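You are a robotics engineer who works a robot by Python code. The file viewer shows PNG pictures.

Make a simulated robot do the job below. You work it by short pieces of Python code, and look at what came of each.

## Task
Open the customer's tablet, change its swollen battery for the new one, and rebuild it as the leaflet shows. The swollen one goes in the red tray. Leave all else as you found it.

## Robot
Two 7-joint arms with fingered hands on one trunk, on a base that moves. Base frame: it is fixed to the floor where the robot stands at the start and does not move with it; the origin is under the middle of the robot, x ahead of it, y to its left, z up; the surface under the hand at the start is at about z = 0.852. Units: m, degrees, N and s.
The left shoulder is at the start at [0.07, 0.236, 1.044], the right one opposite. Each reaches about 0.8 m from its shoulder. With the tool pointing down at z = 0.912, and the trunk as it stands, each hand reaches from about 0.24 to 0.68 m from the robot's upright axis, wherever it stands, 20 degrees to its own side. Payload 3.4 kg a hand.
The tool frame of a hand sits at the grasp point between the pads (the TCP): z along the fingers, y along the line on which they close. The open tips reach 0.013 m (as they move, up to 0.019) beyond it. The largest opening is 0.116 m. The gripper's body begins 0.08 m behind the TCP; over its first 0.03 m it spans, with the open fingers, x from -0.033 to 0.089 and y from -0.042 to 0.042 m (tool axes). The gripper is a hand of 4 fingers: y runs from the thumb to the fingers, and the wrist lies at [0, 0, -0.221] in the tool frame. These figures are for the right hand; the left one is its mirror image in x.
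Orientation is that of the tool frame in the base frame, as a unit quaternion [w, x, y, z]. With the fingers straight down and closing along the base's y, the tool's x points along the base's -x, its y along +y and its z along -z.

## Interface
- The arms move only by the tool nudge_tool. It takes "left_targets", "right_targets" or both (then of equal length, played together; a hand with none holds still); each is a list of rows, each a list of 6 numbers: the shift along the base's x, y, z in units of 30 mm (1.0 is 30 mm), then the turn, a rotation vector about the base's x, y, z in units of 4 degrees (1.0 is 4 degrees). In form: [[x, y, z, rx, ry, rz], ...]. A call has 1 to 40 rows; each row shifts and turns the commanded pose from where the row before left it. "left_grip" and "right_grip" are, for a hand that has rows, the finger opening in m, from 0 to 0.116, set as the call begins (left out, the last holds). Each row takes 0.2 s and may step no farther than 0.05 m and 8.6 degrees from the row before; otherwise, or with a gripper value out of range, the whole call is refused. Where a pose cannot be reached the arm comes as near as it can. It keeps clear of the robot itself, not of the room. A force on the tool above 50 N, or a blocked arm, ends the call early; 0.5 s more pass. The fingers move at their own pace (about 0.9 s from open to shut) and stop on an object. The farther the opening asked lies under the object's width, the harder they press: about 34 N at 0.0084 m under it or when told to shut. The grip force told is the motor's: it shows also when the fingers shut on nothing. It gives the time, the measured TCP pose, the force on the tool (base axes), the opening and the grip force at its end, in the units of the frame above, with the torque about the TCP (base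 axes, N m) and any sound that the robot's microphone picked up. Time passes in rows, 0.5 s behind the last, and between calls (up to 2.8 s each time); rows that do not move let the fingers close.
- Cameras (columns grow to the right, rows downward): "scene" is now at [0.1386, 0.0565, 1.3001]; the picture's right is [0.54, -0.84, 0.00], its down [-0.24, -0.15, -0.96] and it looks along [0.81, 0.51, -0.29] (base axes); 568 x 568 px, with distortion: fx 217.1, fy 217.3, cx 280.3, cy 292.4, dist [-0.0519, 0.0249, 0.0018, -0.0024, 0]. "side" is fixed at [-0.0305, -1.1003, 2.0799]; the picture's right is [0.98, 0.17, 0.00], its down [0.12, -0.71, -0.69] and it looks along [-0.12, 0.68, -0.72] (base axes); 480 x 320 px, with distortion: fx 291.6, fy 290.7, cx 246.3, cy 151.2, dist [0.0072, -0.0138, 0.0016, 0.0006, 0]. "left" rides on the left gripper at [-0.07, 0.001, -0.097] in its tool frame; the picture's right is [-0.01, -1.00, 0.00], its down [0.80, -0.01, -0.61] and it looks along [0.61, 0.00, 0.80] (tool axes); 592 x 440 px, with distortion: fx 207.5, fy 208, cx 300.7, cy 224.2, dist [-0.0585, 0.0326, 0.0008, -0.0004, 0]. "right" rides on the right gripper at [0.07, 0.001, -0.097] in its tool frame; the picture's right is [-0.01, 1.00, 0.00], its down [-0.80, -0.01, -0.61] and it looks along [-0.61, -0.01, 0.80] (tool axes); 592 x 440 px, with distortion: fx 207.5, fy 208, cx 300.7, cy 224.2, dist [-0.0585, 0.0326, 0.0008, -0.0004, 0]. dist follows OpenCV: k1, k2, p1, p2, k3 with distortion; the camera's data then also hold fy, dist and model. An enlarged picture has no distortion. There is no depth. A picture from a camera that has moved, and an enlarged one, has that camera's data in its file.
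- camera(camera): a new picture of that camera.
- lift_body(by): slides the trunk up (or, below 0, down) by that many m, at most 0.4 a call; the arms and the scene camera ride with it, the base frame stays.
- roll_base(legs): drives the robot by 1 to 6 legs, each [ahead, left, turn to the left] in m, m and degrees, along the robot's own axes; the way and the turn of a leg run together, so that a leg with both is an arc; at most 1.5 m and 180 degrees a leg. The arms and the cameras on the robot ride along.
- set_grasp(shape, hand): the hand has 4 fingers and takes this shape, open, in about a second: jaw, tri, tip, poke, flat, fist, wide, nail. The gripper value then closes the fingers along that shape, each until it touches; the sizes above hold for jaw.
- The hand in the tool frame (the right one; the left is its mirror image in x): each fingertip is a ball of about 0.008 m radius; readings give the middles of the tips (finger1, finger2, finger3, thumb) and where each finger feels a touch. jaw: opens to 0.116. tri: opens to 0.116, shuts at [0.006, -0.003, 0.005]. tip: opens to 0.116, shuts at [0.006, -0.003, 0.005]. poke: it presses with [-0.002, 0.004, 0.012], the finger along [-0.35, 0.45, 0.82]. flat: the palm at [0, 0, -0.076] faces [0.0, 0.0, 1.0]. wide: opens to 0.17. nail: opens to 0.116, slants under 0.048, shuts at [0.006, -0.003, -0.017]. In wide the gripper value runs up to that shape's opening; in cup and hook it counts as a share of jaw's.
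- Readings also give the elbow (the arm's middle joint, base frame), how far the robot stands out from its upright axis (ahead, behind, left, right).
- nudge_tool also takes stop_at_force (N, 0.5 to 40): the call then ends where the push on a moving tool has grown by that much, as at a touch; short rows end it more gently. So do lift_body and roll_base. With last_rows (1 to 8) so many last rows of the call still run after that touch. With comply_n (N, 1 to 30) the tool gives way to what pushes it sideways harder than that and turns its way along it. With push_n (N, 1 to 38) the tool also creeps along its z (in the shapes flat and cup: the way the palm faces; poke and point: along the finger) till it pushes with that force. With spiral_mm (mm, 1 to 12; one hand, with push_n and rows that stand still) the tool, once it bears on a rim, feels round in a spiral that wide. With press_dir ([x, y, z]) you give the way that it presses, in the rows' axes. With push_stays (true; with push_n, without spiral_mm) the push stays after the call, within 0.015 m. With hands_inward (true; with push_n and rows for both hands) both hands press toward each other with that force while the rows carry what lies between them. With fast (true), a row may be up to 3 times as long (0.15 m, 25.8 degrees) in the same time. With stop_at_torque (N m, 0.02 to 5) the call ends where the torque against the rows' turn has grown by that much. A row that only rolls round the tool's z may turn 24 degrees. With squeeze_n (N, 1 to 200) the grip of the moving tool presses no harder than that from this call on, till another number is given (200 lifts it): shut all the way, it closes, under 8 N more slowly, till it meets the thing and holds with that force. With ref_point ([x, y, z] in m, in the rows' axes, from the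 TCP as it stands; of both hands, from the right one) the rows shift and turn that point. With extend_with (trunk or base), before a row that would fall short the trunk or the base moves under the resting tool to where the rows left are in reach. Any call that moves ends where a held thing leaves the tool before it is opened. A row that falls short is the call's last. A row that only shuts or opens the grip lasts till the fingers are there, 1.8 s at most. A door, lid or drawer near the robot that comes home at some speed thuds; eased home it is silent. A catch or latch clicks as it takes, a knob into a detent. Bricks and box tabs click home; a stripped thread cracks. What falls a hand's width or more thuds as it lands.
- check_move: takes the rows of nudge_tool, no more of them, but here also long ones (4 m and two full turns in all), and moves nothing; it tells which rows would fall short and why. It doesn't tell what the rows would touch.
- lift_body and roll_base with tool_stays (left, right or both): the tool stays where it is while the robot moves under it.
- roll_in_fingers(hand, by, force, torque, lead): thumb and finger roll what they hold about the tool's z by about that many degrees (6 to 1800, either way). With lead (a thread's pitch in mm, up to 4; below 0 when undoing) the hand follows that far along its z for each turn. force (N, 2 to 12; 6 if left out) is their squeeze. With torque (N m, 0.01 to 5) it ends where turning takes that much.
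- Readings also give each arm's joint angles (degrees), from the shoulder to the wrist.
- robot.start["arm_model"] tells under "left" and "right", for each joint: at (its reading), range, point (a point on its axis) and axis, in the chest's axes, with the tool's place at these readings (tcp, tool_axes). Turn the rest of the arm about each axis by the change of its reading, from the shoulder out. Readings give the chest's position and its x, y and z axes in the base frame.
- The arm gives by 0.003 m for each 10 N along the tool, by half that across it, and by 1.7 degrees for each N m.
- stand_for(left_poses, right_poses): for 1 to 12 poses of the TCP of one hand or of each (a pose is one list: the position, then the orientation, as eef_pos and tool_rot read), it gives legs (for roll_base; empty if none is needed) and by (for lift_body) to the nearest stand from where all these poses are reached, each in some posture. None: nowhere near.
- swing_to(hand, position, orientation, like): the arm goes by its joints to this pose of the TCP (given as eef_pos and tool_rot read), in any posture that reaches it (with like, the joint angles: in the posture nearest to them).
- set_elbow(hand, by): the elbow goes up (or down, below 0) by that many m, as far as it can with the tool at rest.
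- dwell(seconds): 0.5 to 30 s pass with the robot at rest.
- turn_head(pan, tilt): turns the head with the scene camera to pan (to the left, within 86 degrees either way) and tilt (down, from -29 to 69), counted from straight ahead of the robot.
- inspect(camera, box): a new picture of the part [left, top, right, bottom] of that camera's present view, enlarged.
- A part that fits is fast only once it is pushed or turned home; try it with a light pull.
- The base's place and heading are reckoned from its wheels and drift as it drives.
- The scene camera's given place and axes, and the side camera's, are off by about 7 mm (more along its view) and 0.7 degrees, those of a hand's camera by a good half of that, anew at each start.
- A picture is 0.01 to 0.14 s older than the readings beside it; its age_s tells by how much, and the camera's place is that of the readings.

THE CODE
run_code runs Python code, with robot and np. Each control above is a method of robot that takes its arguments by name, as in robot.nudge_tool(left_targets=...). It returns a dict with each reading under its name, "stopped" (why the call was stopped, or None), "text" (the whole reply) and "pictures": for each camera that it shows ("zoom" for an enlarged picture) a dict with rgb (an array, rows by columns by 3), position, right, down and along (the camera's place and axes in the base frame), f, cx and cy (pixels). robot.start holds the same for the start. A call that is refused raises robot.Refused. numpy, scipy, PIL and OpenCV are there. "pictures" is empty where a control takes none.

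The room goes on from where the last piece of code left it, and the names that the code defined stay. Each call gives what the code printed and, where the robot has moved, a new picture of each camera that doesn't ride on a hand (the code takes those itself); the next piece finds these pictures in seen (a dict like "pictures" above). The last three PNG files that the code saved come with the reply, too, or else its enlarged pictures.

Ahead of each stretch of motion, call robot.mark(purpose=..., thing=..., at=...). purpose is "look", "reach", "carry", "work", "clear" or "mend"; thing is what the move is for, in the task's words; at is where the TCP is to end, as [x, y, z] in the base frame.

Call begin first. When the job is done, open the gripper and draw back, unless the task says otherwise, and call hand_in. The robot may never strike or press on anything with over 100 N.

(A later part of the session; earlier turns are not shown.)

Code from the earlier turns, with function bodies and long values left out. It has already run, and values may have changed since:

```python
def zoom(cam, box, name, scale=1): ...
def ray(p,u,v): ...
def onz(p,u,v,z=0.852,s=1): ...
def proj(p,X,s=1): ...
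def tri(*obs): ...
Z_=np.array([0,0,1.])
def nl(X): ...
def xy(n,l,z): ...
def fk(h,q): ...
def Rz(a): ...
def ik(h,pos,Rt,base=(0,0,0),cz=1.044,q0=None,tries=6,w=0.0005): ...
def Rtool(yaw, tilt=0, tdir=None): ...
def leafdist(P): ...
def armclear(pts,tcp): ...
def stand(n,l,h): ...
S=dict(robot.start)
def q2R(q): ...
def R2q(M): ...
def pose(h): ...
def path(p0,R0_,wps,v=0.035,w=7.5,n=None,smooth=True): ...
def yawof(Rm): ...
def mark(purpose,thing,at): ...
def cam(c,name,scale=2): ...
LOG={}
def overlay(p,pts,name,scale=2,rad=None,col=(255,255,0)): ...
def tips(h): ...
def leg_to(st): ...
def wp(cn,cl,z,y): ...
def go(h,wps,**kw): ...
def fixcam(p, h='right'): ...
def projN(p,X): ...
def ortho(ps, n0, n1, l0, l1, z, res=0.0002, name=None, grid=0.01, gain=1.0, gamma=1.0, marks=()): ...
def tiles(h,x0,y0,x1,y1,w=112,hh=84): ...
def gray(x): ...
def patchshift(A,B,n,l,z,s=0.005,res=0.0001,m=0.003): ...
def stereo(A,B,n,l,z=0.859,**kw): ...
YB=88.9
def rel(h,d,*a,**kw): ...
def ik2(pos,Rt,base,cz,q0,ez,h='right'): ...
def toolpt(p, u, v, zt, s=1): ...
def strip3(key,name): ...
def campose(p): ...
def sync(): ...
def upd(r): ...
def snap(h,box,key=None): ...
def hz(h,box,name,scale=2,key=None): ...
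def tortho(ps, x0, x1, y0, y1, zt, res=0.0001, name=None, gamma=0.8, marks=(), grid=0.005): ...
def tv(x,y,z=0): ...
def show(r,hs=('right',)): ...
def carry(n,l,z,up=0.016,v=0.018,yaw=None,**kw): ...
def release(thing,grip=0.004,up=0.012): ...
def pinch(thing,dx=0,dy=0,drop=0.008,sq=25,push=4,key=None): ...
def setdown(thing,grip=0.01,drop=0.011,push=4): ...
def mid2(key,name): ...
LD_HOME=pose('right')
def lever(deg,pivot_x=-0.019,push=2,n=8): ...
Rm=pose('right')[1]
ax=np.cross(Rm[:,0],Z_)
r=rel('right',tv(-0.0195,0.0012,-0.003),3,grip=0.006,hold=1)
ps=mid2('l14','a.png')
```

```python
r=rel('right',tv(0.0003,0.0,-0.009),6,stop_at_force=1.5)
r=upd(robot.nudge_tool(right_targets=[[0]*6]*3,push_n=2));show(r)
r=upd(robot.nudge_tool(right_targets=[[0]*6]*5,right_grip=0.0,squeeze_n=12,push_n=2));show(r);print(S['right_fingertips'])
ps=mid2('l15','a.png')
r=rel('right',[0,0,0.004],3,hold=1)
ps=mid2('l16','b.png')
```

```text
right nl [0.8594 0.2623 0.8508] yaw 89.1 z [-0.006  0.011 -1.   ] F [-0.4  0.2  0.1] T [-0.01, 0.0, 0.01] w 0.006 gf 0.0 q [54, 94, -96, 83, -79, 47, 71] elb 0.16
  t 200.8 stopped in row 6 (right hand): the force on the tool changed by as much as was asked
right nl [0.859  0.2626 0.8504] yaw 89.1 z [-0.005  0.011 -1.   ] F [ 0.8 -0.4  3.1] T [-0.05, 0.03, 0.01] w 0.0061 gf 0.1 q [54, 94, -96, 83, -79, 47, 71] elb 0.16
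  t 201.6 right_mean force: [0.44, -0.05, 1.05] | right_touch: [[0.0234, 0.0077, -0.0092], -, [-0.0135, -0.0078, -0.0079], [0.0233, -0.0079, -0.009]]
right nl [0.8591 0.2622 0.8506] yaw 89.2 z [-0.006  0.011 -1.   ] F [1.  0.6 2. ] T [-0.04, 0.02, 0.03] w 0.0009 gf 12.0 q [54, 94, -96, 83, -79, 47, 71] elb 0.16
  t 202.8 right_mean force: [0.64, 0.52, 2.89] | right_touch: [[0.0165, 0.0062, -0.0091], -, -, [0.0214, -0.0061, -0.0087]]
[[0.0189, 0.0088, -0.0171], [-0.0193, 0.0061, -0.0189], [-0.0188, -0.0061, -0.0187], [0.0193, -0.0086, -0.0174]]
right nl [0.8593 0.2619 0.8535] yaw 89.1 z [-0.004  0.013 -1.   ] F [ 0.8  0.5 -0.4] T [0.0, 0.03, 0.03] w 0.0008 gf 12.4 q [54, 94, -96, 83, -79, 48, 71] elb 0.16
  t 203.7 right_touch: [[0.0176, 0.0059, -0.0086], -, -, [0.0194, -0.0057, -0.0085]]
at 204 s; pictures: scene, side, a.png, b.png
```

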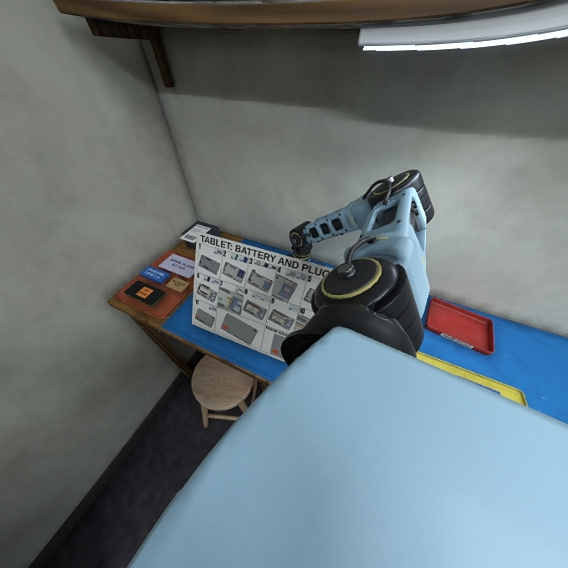

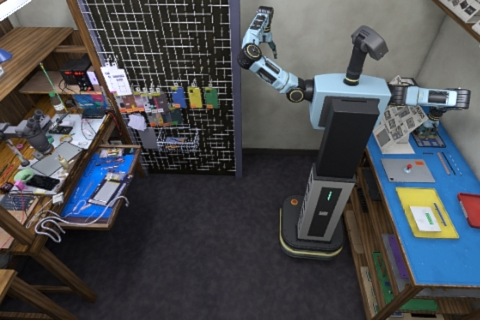

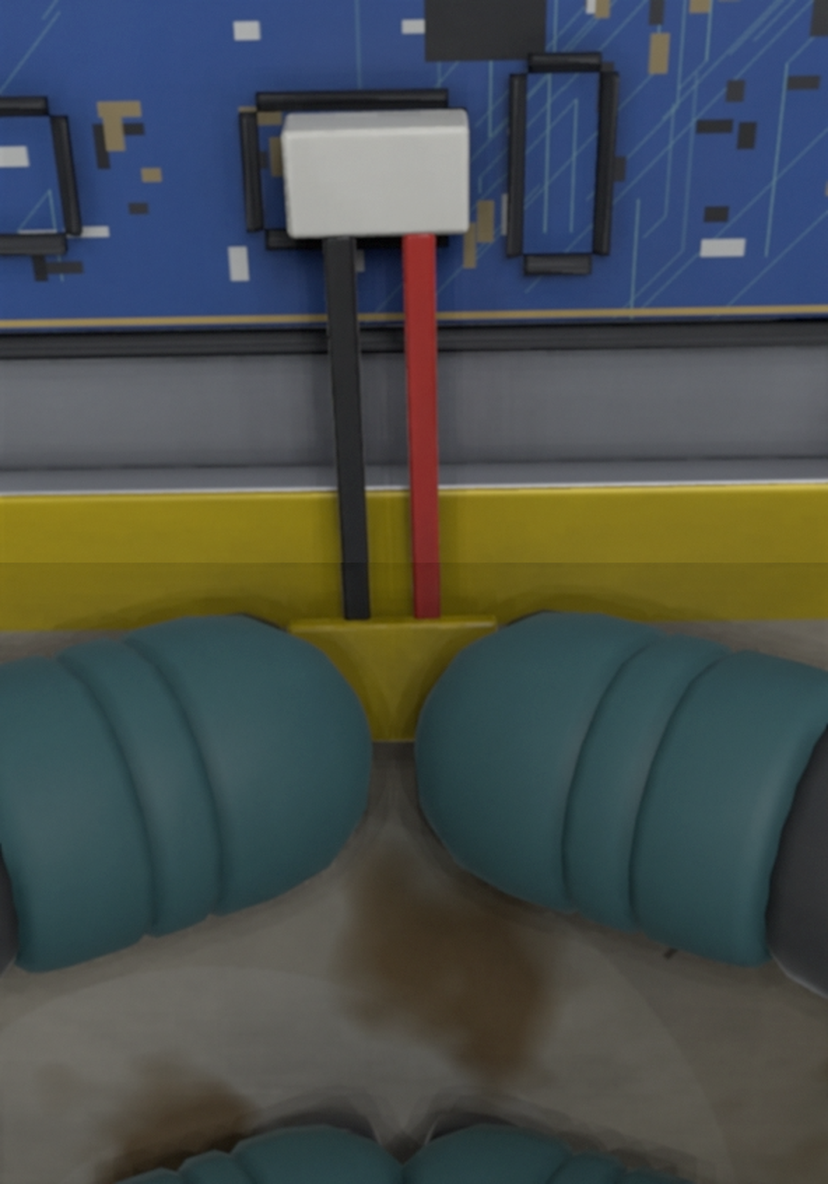

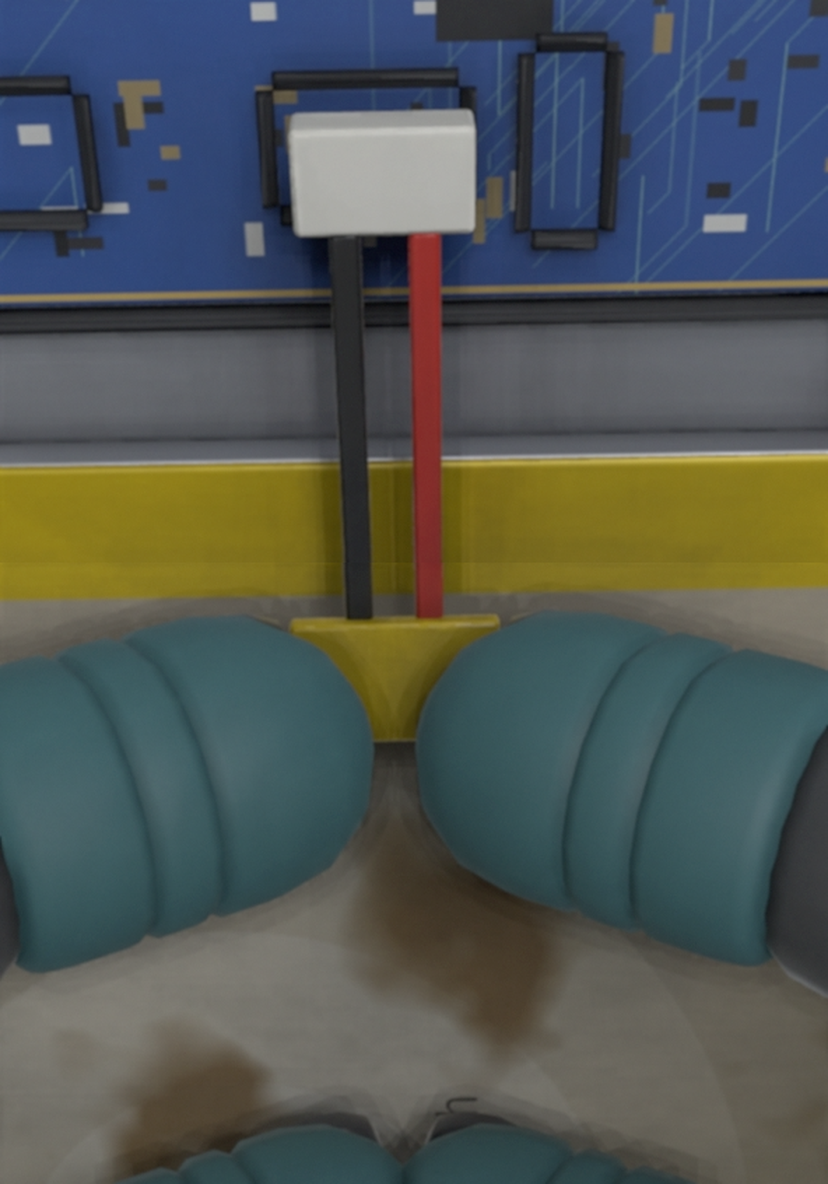

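```python
mark('carry','the battery lead',xy(0.835,0.05,0.843))
r=carry(0.835,0.05,0.851,v=0.022,yaw=YB)
ps=mid2('l17','a.png')
LD_PARK=setdown('the battery lead',0.012,drop=0.014,push=3)
ps=mid2('l18','b.png')
```

```text
right nl [0.8358 0.051  0.8507] yaw 89.1 z [-0.    -0.002 -1.   ] F [-0.2 -1.4 -0.6] T [0.01, 0.03, -0.01] w 0.0007 gf 12.2 q [52, 120, -117, 102, -75, 28, 55] elb 0.26
  t 207.3 right_touch: [[0.0193, 0.0057, -0.0087], -, -, [0.0192, -0.0065, -0.0092]]
right nl [0.8349 0.0517 0.8447] yaw 89.1 z [ 0.    -0.004 -1.   ] F [-0.9  1.3  0.4] T [-0.01, 0.01, -0.01] w 0.0007 gf 12.1 q [52, 119, -118, 101, -75, 26, 55] elb 0.25
  t 209.3 right_touch: [[0.0187, 0.0055, -0.0093], -, -, [0.0181, -0.0063, -0.0089]] | stopped in row 7 (right hand): the force on the tool changed by as much as was asked
right nl [0.8348 0.0517 0.8445] yaw 89.1 z [ 0.002 -0.004 -1.   ] F [ 0.8 -0.7  3.2] T [-0.07, -0.06, 0.01] w 0.0008 gf 11.9 q [52, 118, -118, 101, -75, 26, 55] elb 0.25
  t 210.0 right_mean force: [0.38, 0.09, 1.86] | right_touch: [[0.0184, 0.0061, -0.009], -, -, [0.0179, -0.0057, -0.0092]]
right nl [0.8341 0.0506 0.8431] yaw 89.0 z [ 0.001 -0.004 -1.   ] F [0.9 0.1 3.6] T [-0.05, -0.01, 0.0] w 0.0123 gf 0.0 q [52, 118, -118, 101, -75, 26, 55] elb 0.25
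  t 211.6 right_mean force: [-0.4, -0.07, 2.8] | right_touch: [[0.0175, 0.0136, -0.0095], -, -, [0.0182, -0.0128, -0.0089]]
at 212 s; pictures: scene, side, a.png, b.png
```

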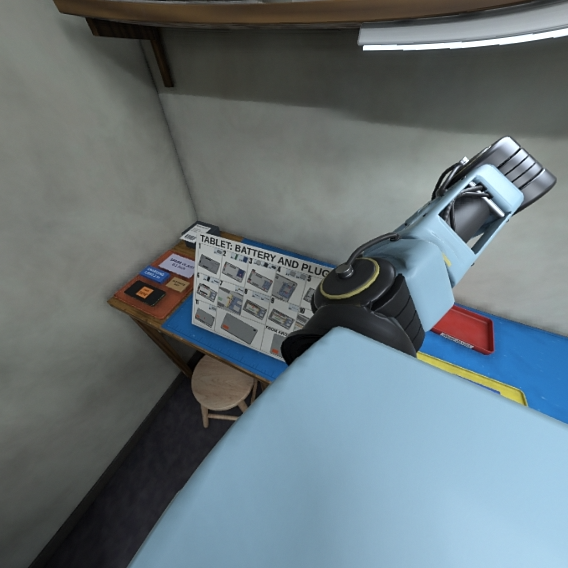

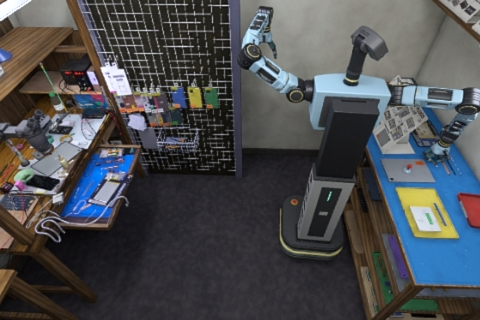

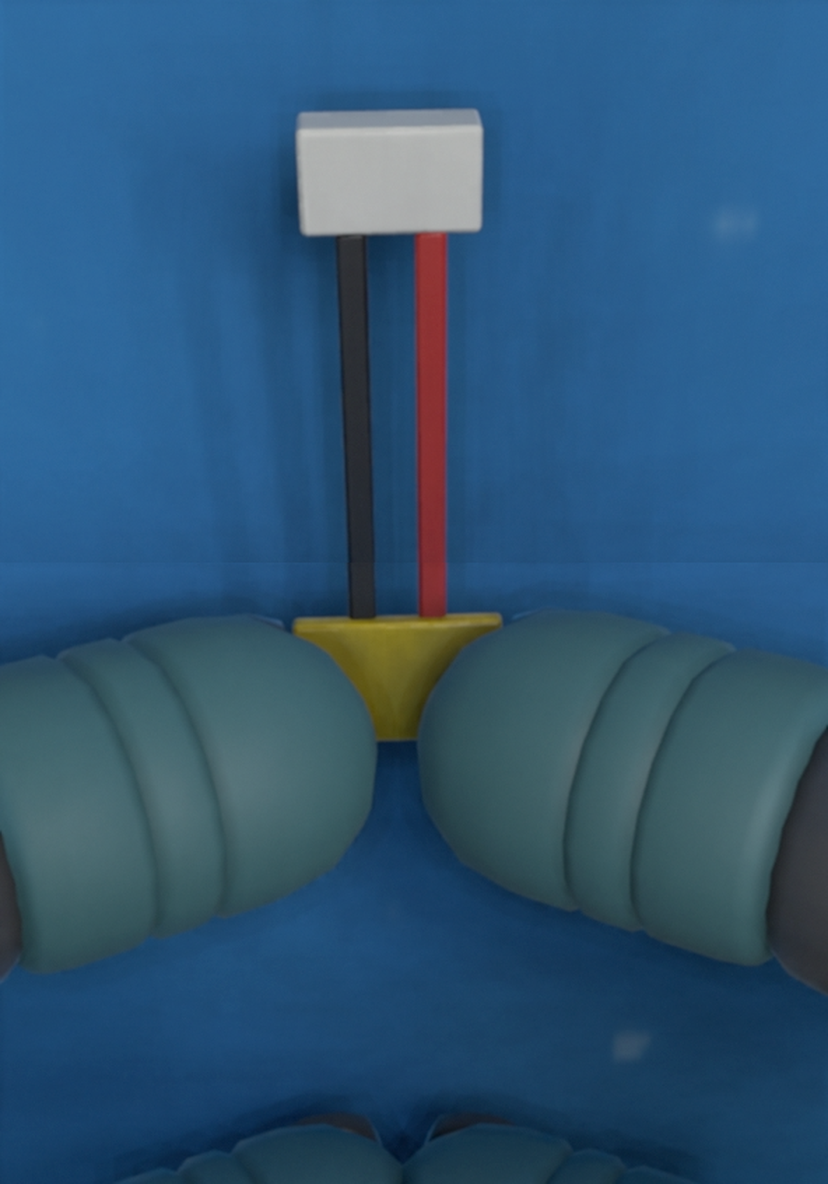

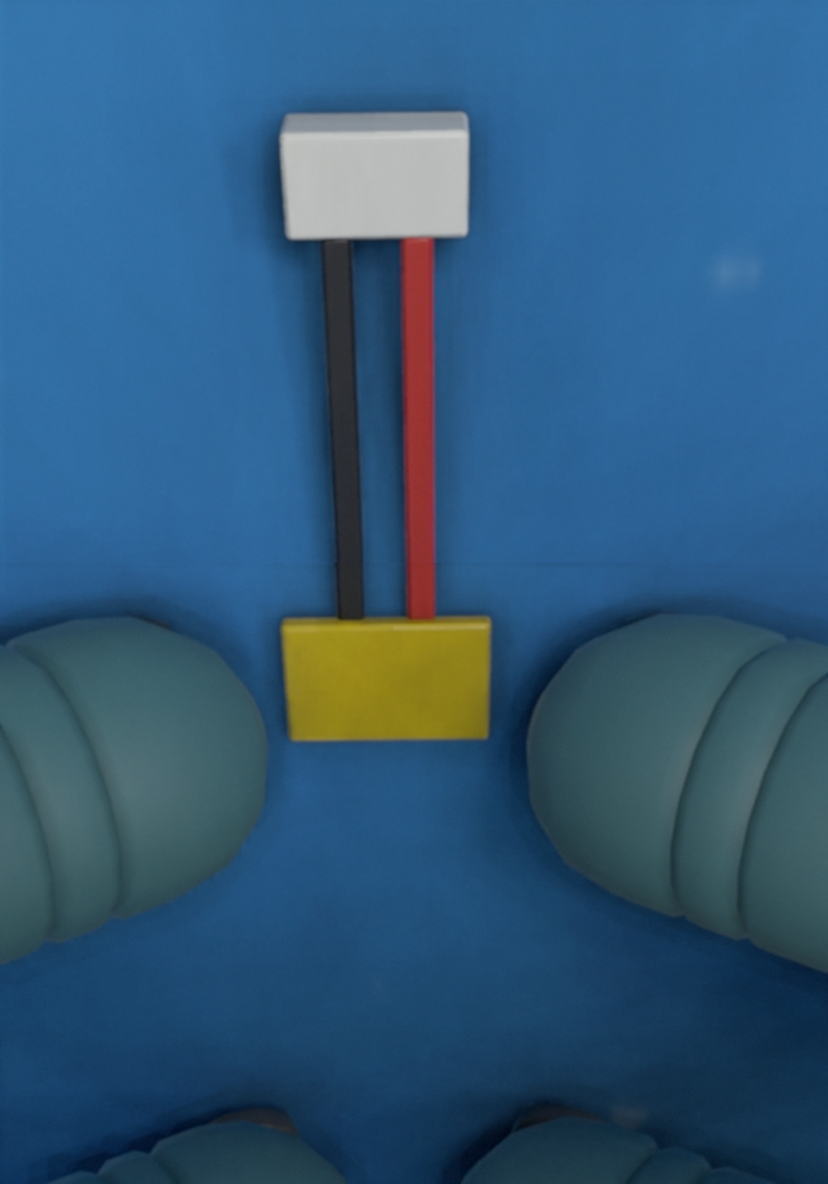

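```python
mark('reach','the far battery strip',xy(0.928,0.30,0.85))
r=rel('right',[0,0,0.012],2)
r=go('right',[(xy(0.85,0.10,0.885),Rtool(YB)),(xy(0.90,0.27,0.90),Rtool(YB)),(xy(0.925,0.30,0.885),Rtool(YB))],grip=0.013,v=0.03,hold=1)
LOG['t4']=tiles('right',215,0,560,190)+tiles('right',235,195,420,330)
_=ortho(LOG['t4'],0.78,0.97,0.19,0.405,0.860,0.0002,'a.png',gamma=0.7)
ps=strip3('s1','b.png')
```

```text
right nl [0.8354 0.0498 0.8542] yaw 89.1 z [ 0.    -0.003 -1.   ] F [-0.1  0.6  0.9] T [-0.03, 0.01, 0.01] w 0.0112 gf 0.0 q [51, 121, -116, 103, -75, 28, 55] elb 0.26
  t 212.5 
right nl [0.925  0.3023 0.8833] yaw 88.6 z [-0.003  0.005 -1.   ] F [ 0.1 -0.6 -0.5] T [-0.01, 0.01, 0.01] w 0.0137 gf 0.1 q [53, 85, -85, 60, -75, 60, 58] elb 0.13
  t 215.3
at 215 s; pictures: scene, side, a.png, b.png
```

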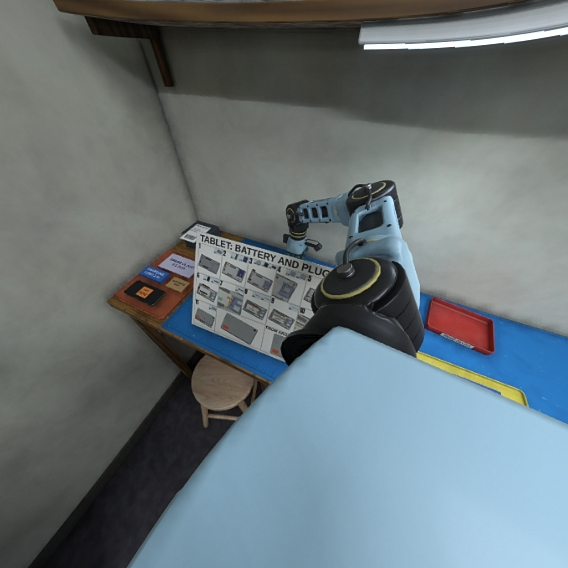

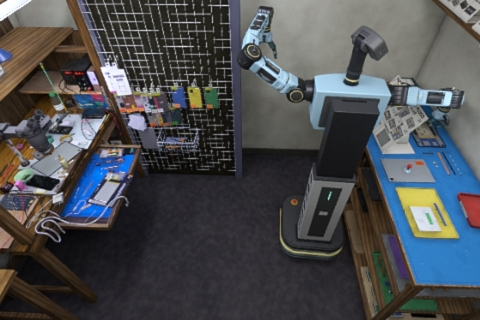

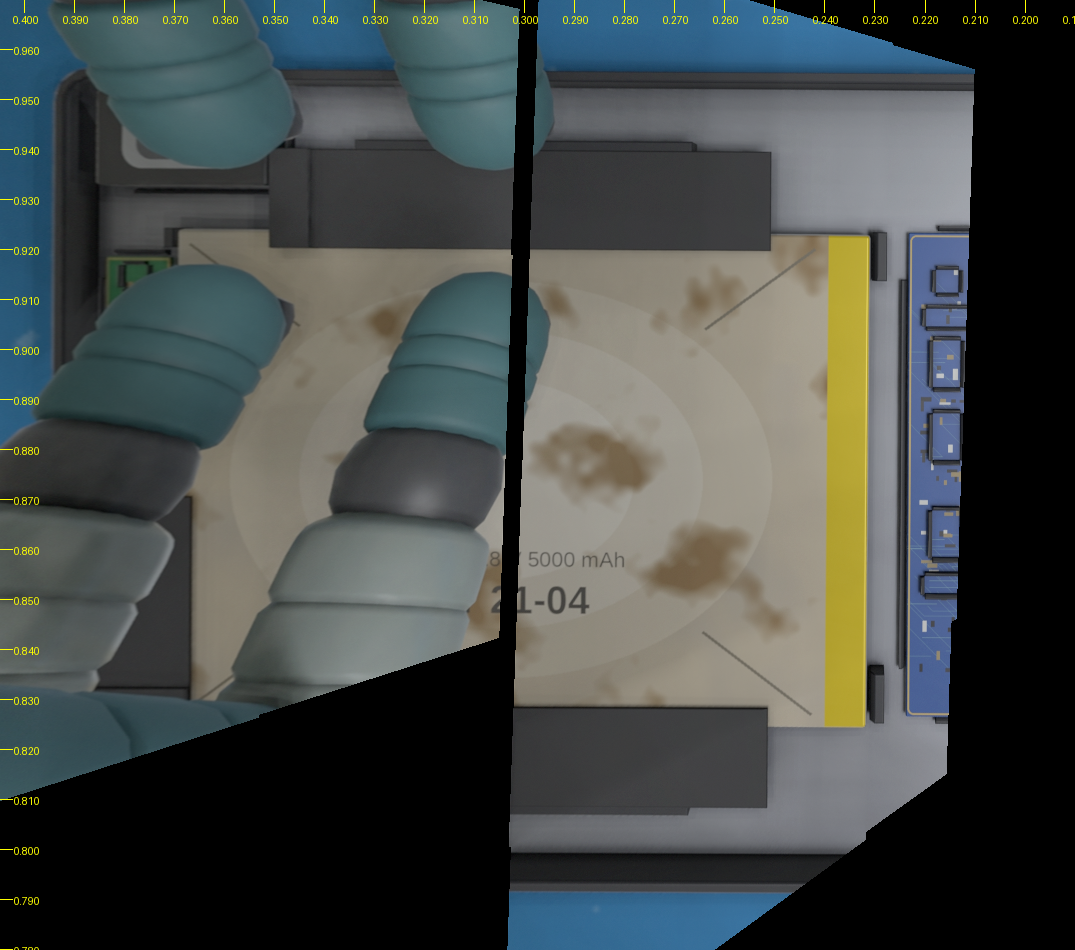

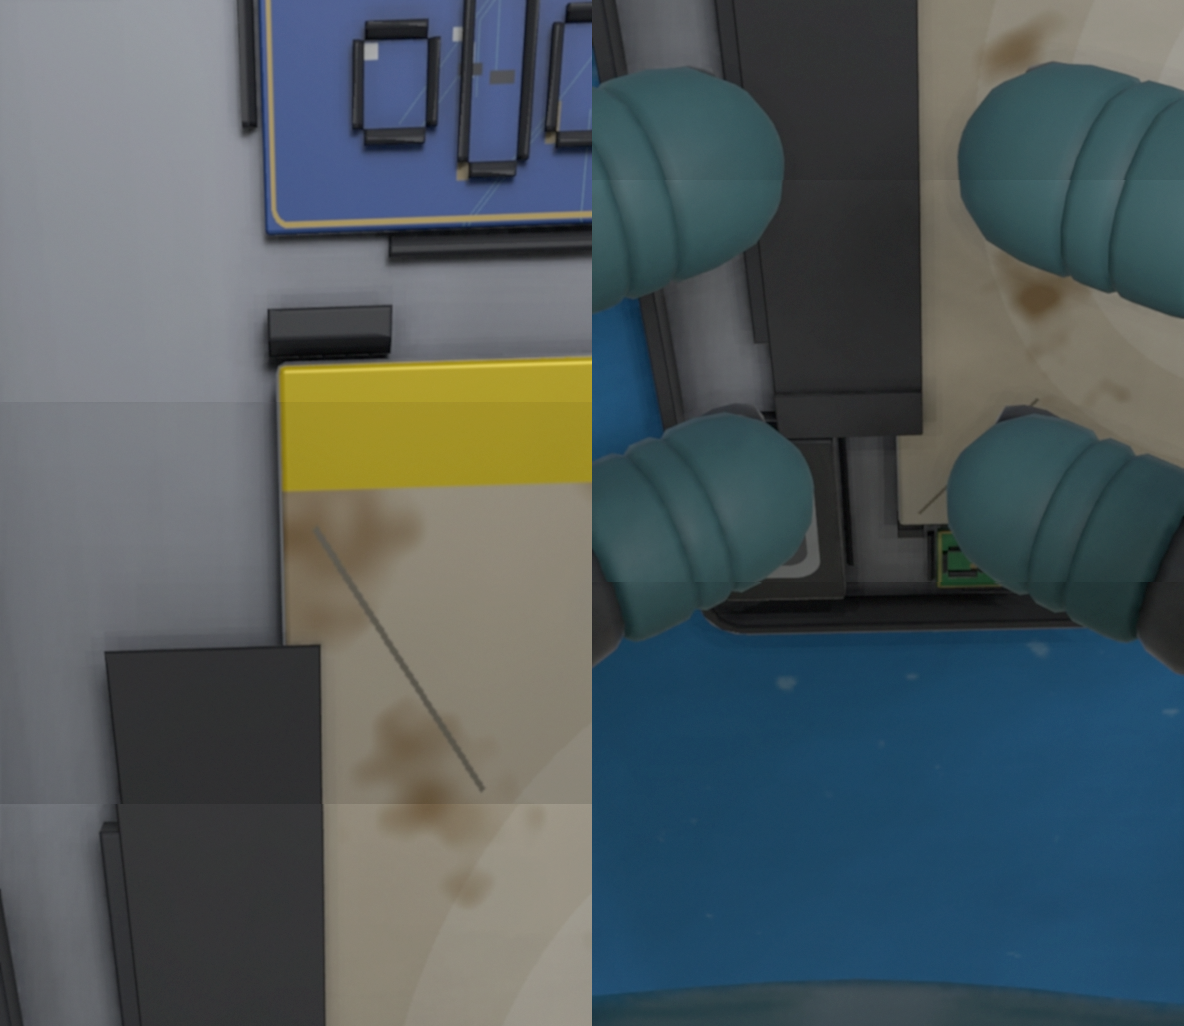

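```python
YB=89.6
r=go('right',[(xy(0.930,0.301,0.855),Rtool(YB))],v=0.01,hold=1);print(S['right_fingertips'])
def strip4(key,name,zt=None,x0=-0.062,x1=0.062,w=0.022,marks=(),res=0.0001):
    ps=[snap('right',[241,y,361,y+90]) for y in (60,135,210,260)];LOG[key]=ps
    if zt is None: zt=pose('right')[0][2]-0.8602
    tortho(ps,x0,x1,-w,w,zt,res,name,gamma=0.6,marks=marks);return ps
ps=strip4('s2','a.png')
p=hz('right',[241,160,361,280],'b.png',2)
```

```text
right nl [0.9289 0.3006 0.8556] yaw 89.4 z [ 0.005 -0.    -1.   ] F [-0.3 -0.6  0.3] T [0.01, 0.04, 0.01] w 0.0137 gf 0.0 q [50, 81, -86, 54, -72, 57, 54] elb 0.12
  t 216.9 
[[0.0191, 0.0147, -0.0176], [-0.0189, 0.0144, -0.0175], [-0.0188, -0.0143, -0.0169], [0.0197, -0.0152, -0.018]]
at 217 s; pictures: scene, side, a.png, b.png
```

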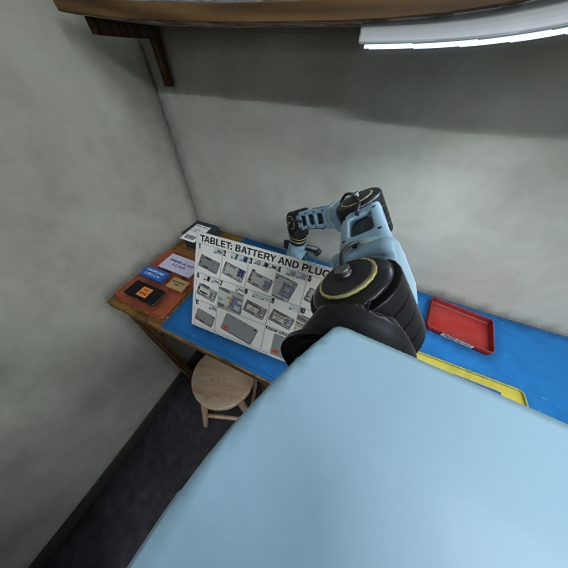

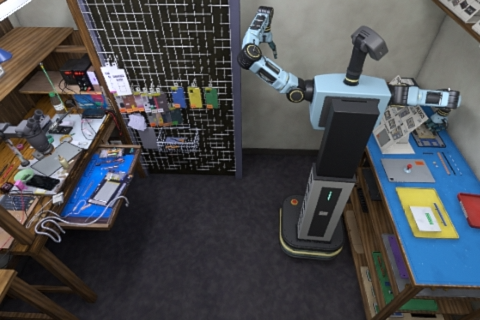

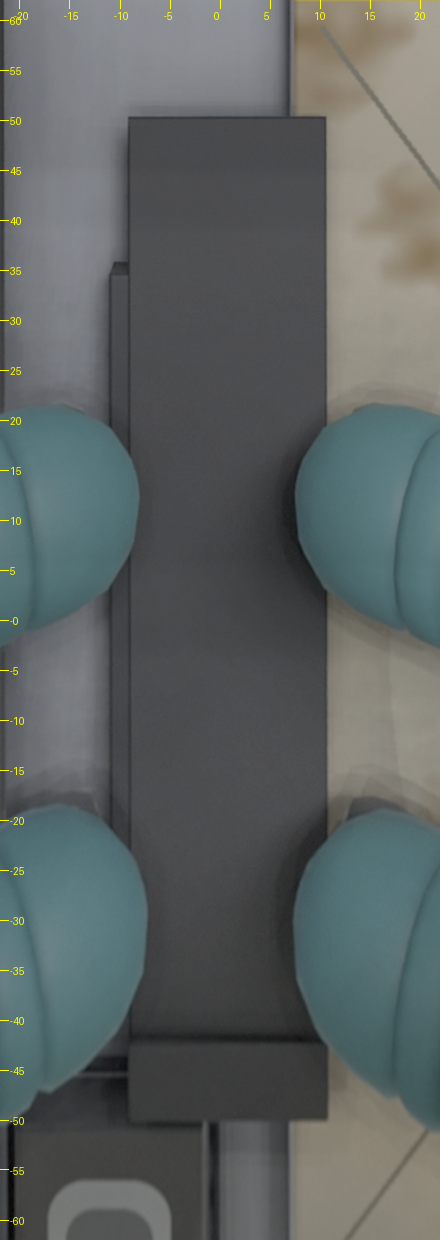

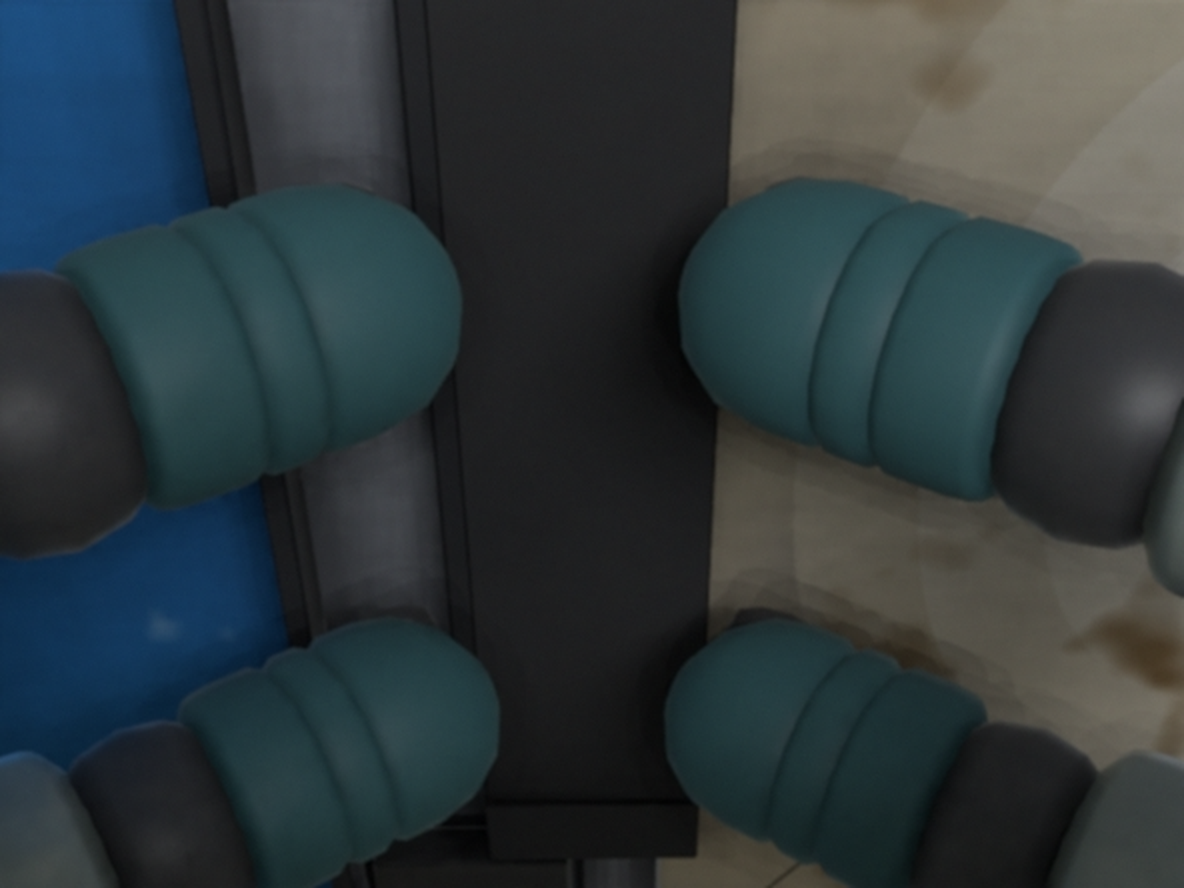

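```python
r=rel('right',tv(0,0.0014,-0.008),6,stop_at_force=2)
r=upd(robot.nudge_tool(right_targets=[[0]*6]*3,push_n=4));show(r)
r=upd(robot.nudge_tool(right_targets=[[0]*6]*6,right_grip=0.0,squeeze_n=15,push_n=4));show(r);print(S['right_fingertips'])
ps=strip4('s3','a.png');SF_HOME=pose('right')
mark('work','the far battery strip',SF_HOME[0]+0.01*Z_)
r=rel('right',[0,0,0.005],4,hold=1);print(S['right_fingertips'])
ps=strip4('s4','b.png',zt=-0.0095)
```

```text
right nl [0.9278 0.3    0.8507] yaw 89.5 z [ 0.003 -0.001 -1.   ] F [-0.5  0.3  1.1] T [-0.02, 0.02, 0.01] w 0.0138 gf 0.0 q [49, 80, -86, 53, -72, 57, 54] elb 0.12
  t 219.0 stopped in row 6 (right hand): the force on the tool changed by as much as was asked
right nl [0.9277 0.3003 0.8506] yaw 89.5 z [ 0.005 -0.    -1.   ] F [0.2 0.2 4. ] T [0.0, -0.06, 0.04] w 0.0123 gf 0.0 q [49, 80, -86, 53, -72, 57, 54] elb 0.12
  t 220.1 right_mean force: [0.24, 0.68, 2.86] | right_touch: [[0.02, 0.0119, -0.008], [-0.0179, 0.0125, -0.0075], [-0.0181, -0.0109, -0.0082], [0.0182, -0.0108, -0.0088]]
right nl [0.9271 0.301  0.8507] yaw 89.6 z [ 0.004  0.002 -1.   ] F [0.7 0.5 0.6] T [-0.02, 0.01, 0.0] w 0.0008 gf 14.9 q [49, 80, -86, 53, -72, 57, 54] elb 0.12
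  t 221.6 right_mean force: [1.58, 0.56, 4.96] | stopped in row 5 (right hand): the held thing left the tool; the commanded pose is now the measured one
[[0.0196, 0.0055, -0.0195], [-0.0196, 0.0065, -0.0199], [-0.0188, -0.005, -0.0191], [0.0189, -0.0059, -0.0208]]
right nl [0.9281 0.3008 0.8551] yaw 89.5 z [ 0.005  0.001 -1.   ] F [ 0.4 -0.7 -0.3] T [0.01, -0.03, 0.02] w 0.0001 gf 14.8 q [50, 80, -86, 54, -72, 57, 55] elb 0.12
  t 222.8 
[[0.0198, 0.0047, -0.0187], [-0.0192, 0.0061, -0.0185], [-0.0183, -0.0056, -0.0187], [0.0196, -0.0053, -0.0193]]
at 223 s; pictures: scene, side, a.png, b.png
```

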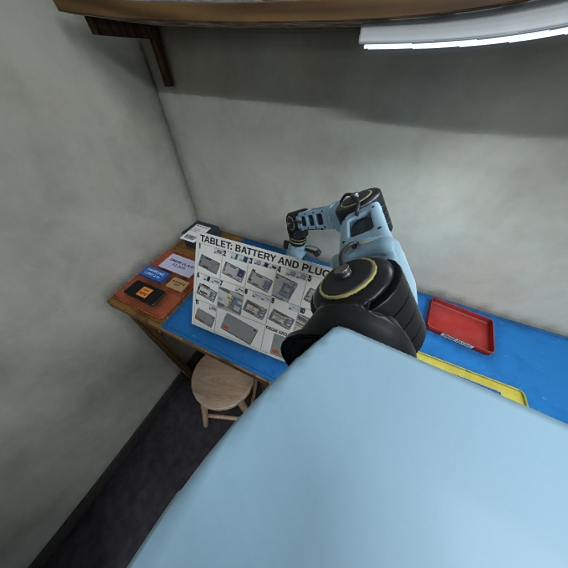

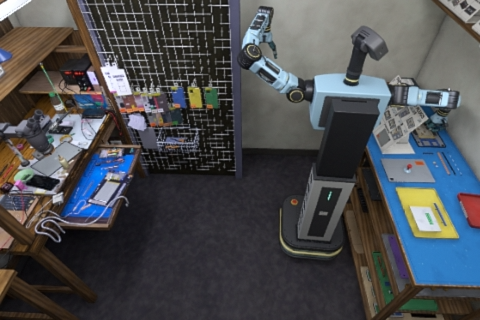

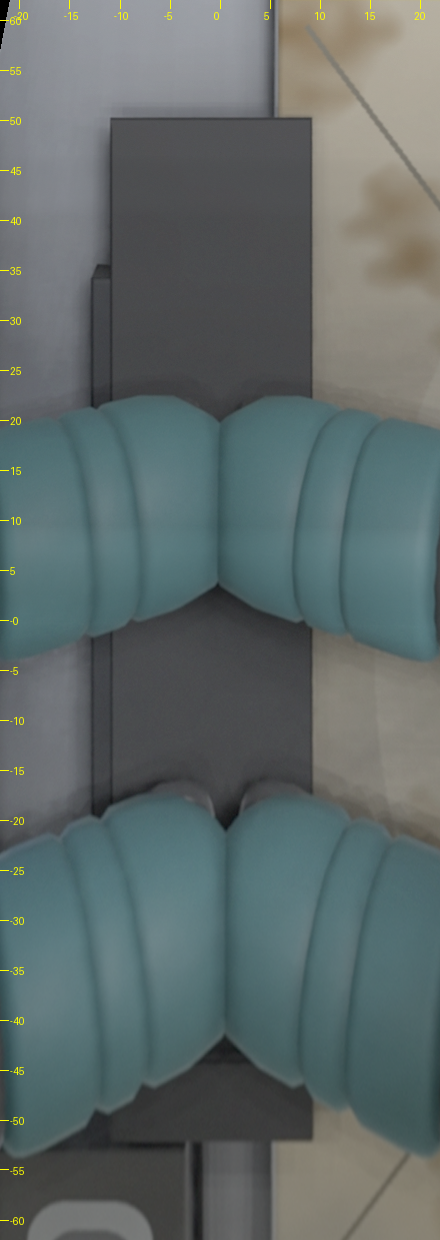

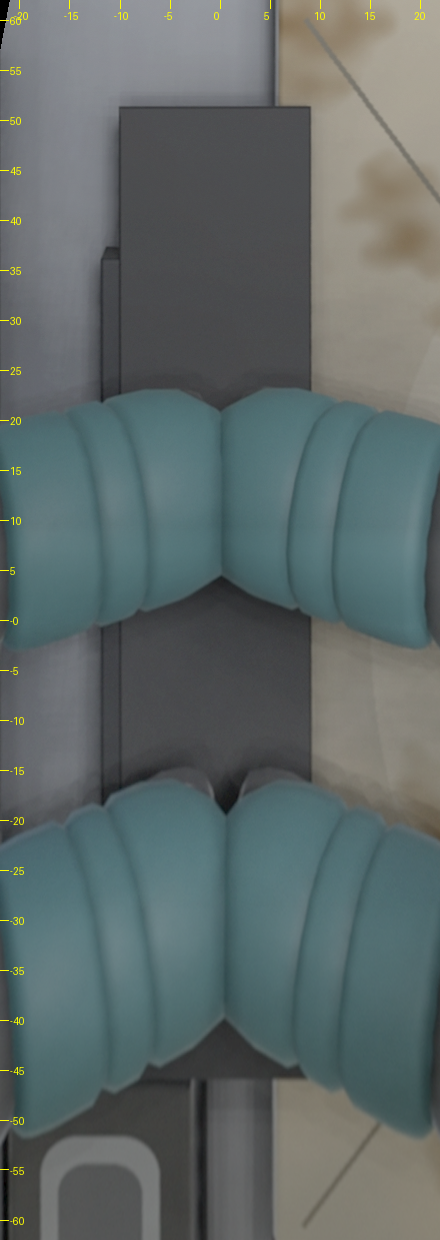

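```python
Rm=pose('right')[1];ax=np.cross(Rm[:,0],Z_)
mark('reach','the far battery strip by its tab',pose('right')[0]+tv(-0.0265,-0.0005,-0.004))
r=rel('right',tv(-0.0265,-0.0005,0.0),4,rot=ax*2.5,grip=0.0145,hold=1)
p=hz('right',[251,205,351,280],'a.png',2,'s5')
_=tortho([p],-0.035,0.005,-0.022,0.022,pose('right')[0][2]-0.8605+0.0008,0.00005,'b.png',gamma=0.6)
```

```text
right nl [0.9288 0.3282 0.8533] yaw 89.5 z [ 0.003 -0.04  -0.999] F [ 0.5 -0.1  0. ] T [0.0, -0.02, 0.01] w 0.0138 gf 0.0 q [53, 73, -85, 44, -76, 63, 54] elb 0.10
  t 224.4
at 224 s; pictures: scene, side, a.png, b.png
```

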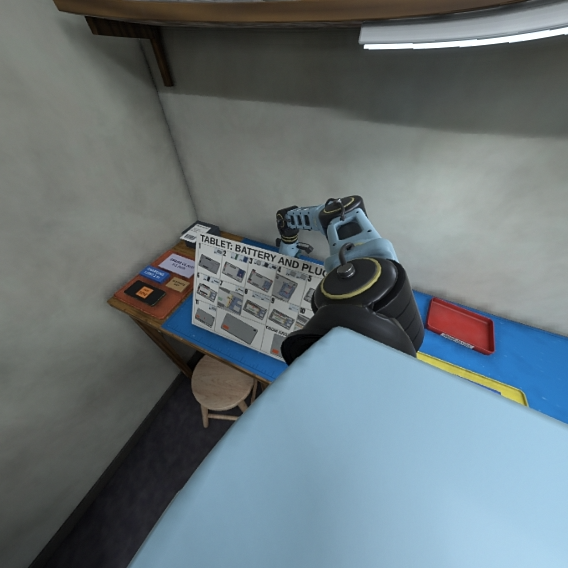

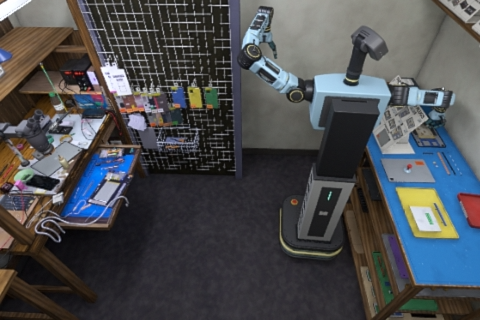

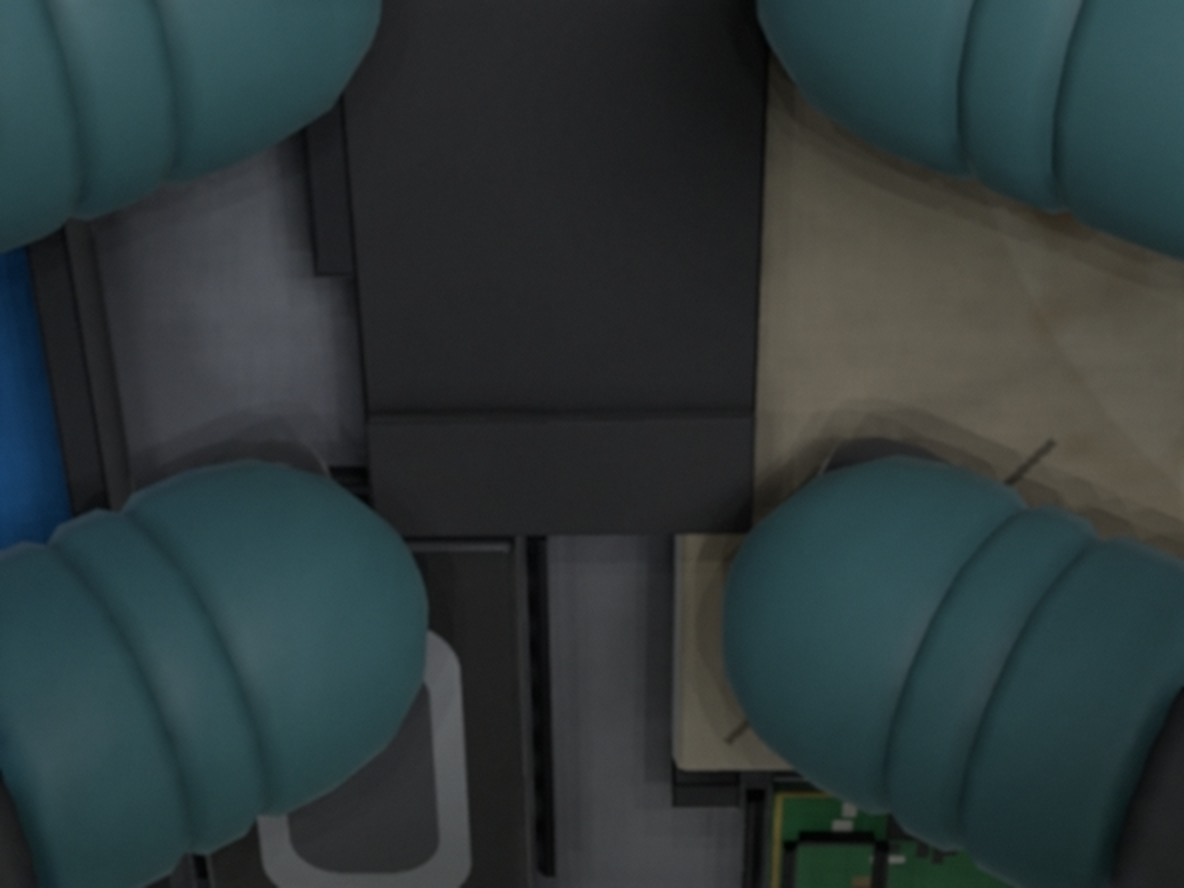

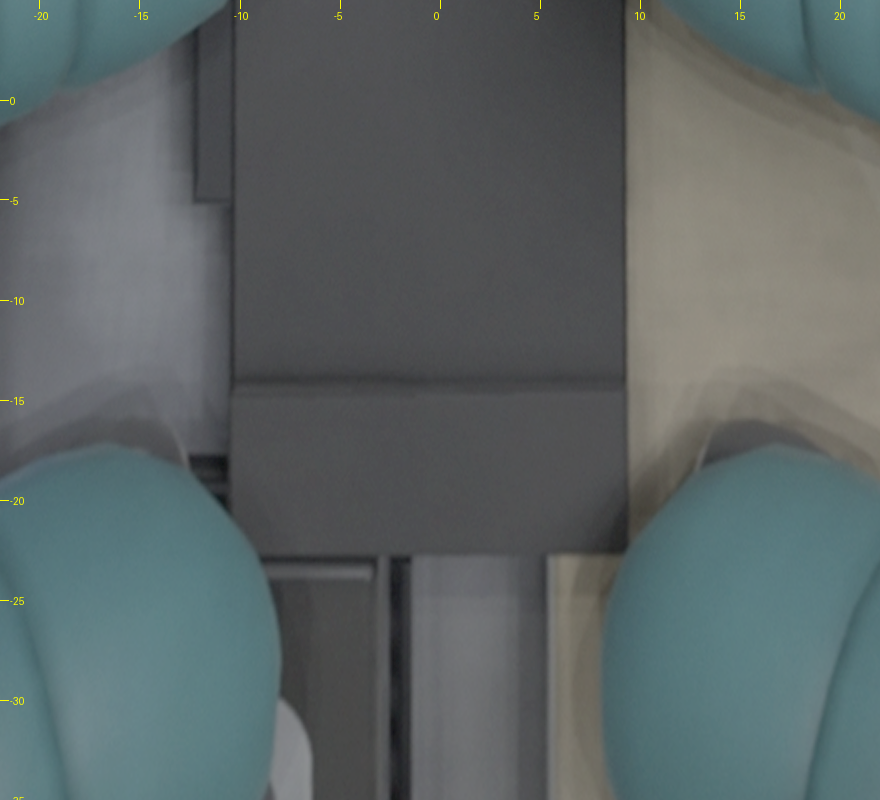

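```python
r=rel('right',tv(0,-0.0005,-0.006),5,stop_at_force=2)
r=upd(robot.nudge_tool(right_targets=[[0]*6]*3,push_n=3));show(r)
r=upd(robot.nudge_tool(right_targets=[[0]*6]*6,right_grip=0.0,squeeze_n=7,push_n=3));show(r);print(S['right_fingertips'])
p=hz('right',[241,190,361,290],'a.png',2,'s6')
```

```text
right nl [0.9287 0.3274 0.8512] yaw 89.5 z [ 0.004 -0.039 -0.999] F [ 0.3 -0.7  0.4] T [0.01, 0.04, 0.0] w 0.0143 gf 0.1 q [53, 72, -85, 43, -75, 63, 53] elb 0.09
  t 226.2 right_touch: [-, [-0.0225, 0.0134, -0.0088], -, -] | stopped in row 5 (right hand): the force on the tool changed by as much as was asked
right nl [0.9283 0.3275 0.8514] yaw 89.6 z [ 0.004 -0.038 -0.999] F [-1.1  0.6  4.2] T [0.08, 0.03, 0.01] w 0.0139 gf 0.0 q [52, 72, -85, 43, -75, 63, 53] elb 0.09
  t 227.2 right_mean force: [-0.03, 0.5, 2.21] | right_touch: [-, [-0.0233, 0.0125, -0.0087], -, -]
right nl [0.9297 0.3262 0.8513] yaw 89.5 z [ 0.005 -0.036 -0.999] F [0.2 1.  4. ] T [0.08, 0.03, 0.01] w 0.002 gf 7.1 q [52, 72, -85, 42, -75, 63, 53] elb 0.09
  t 229.2 right_mean force: [-0.17, -0.24, 2.71] | right_touch: [-, [-0.0233, 0.0106, -0.009], [-0.0185, -0.0105, -0.0088], -]
[[0.0189, 0.0067, -0.0193], [-0.0192, 0.0131, -0.0182], [-0.018, -0.013, -0.0172], [0.0192, -0.0061, -0.0188]]
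at 229 s; pictures: scene, side, a.png
```

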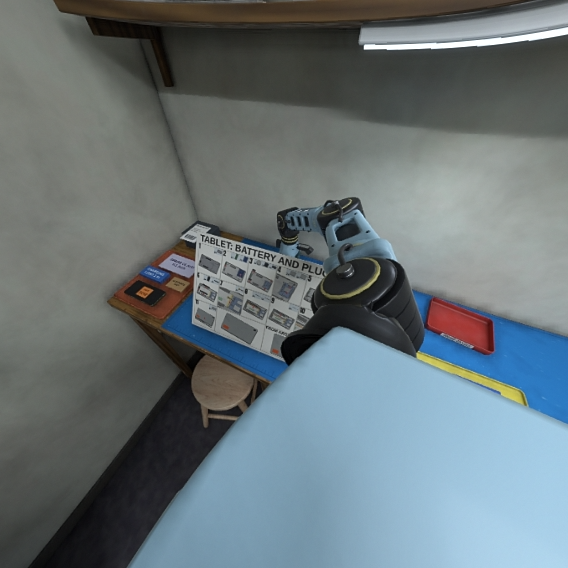

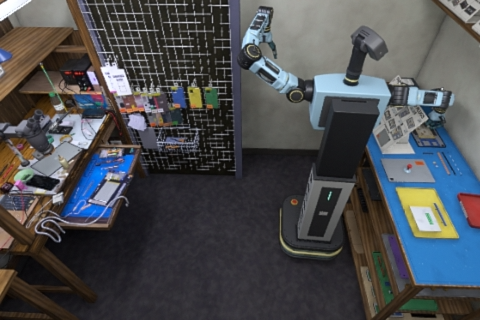

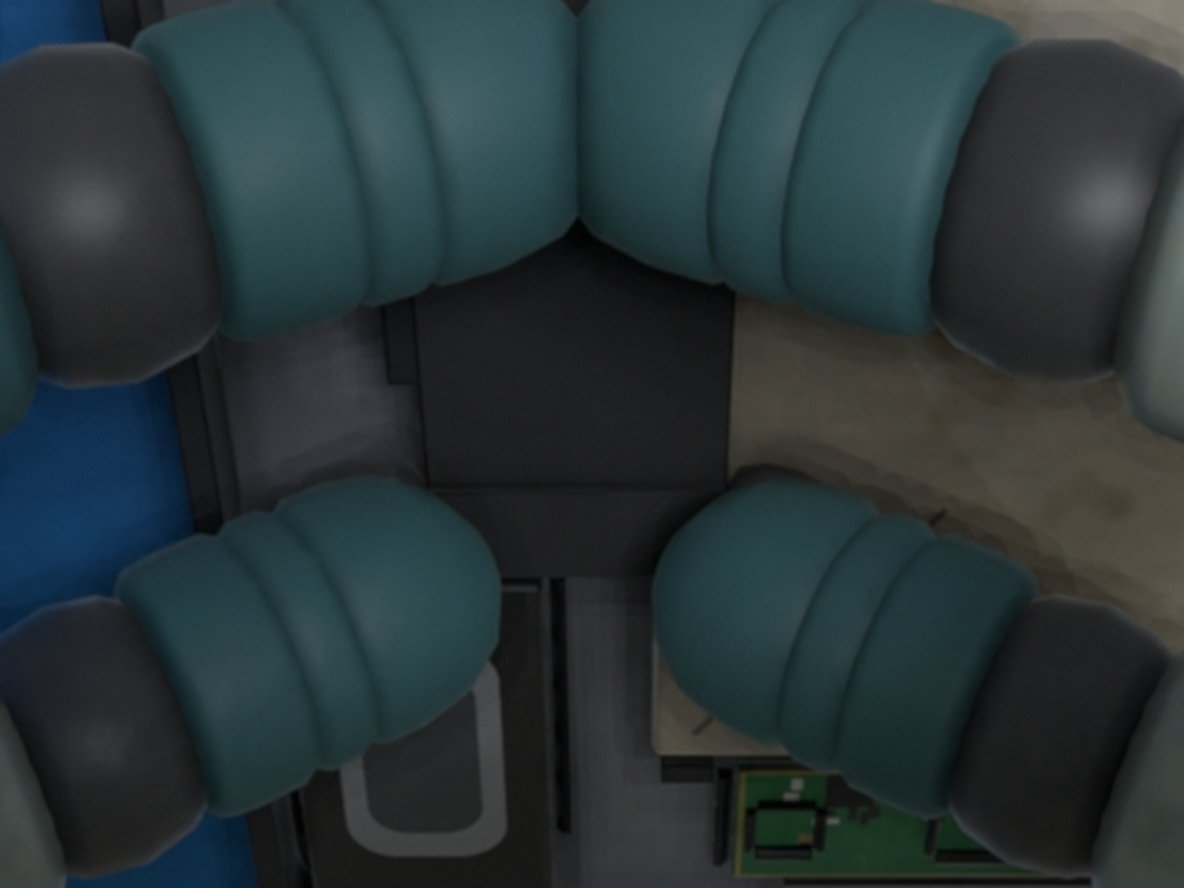

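```python
SF_HOME=pose('right')
mark('work','the far battery strip',SF_HOME[0]+0.008*Z_)
r=rel('right',[0,0,0.0015],2,grip=0.0,squeeze_n=14,hold=2);print(S['right_fingertips'])
r=rel('right',[0,0,0.004],4,hold=1);print(S['right_fingertips'])
ps=strip4('s7','a.png',zt=-0.009,x0=-0.04,x1=0.085)
p=hz('right',[241,190,361,290],'b.png',2,'s8')
```

```text
right nl [0.9294 0.3274 0.8509] yaw 89.6 z [ 0.002 -0.042 -0.999] F [-0.4  0.9 -0.6] T [0.01, 0.03, 0.07] w 0.002 gf 14.0 q [53, 72, -85, 43, -75, 63, 53] elb 0.10
  t 230.1 right_mean force: [-0.91, 0.7, 1.23] | right_touch: [-, [-0.0235, 0.011, -0.0094], [-0.0184, -0.0098, -0.009], -]
[[0.0187, 0.0063, -0.0195], [-0.0193, 0.0112, -0.018], [-0.018, -0.013, -0.0172], [0.0194, -0.005, -0.0195]]
right nl [0.9289 0.3273 0.855 ] yaw 89.5 z [ 0.003 -0.042 -0.999] F [-0.2 -1.2 -2.7] T [0.02, -0.02, 0.01] w 0.0018 gf 14.1 q [53, 72, -85, 43, -76, 63, 54] elb 0.10
  t 231.5 right_touch: [-, [-0.0198, 0.0083, -0.0095], [-0.0163, -0.011, -0.0084], -]
[[0.0187, 0.0052, -0.0197], [-0.0196, 0.0125, -0.0172], [-0.0192, -0.0116, -0.017], [0.0194, -0.005, -0.0195]]
at 232 s; pictures: scene, side, a.png, b.png
```

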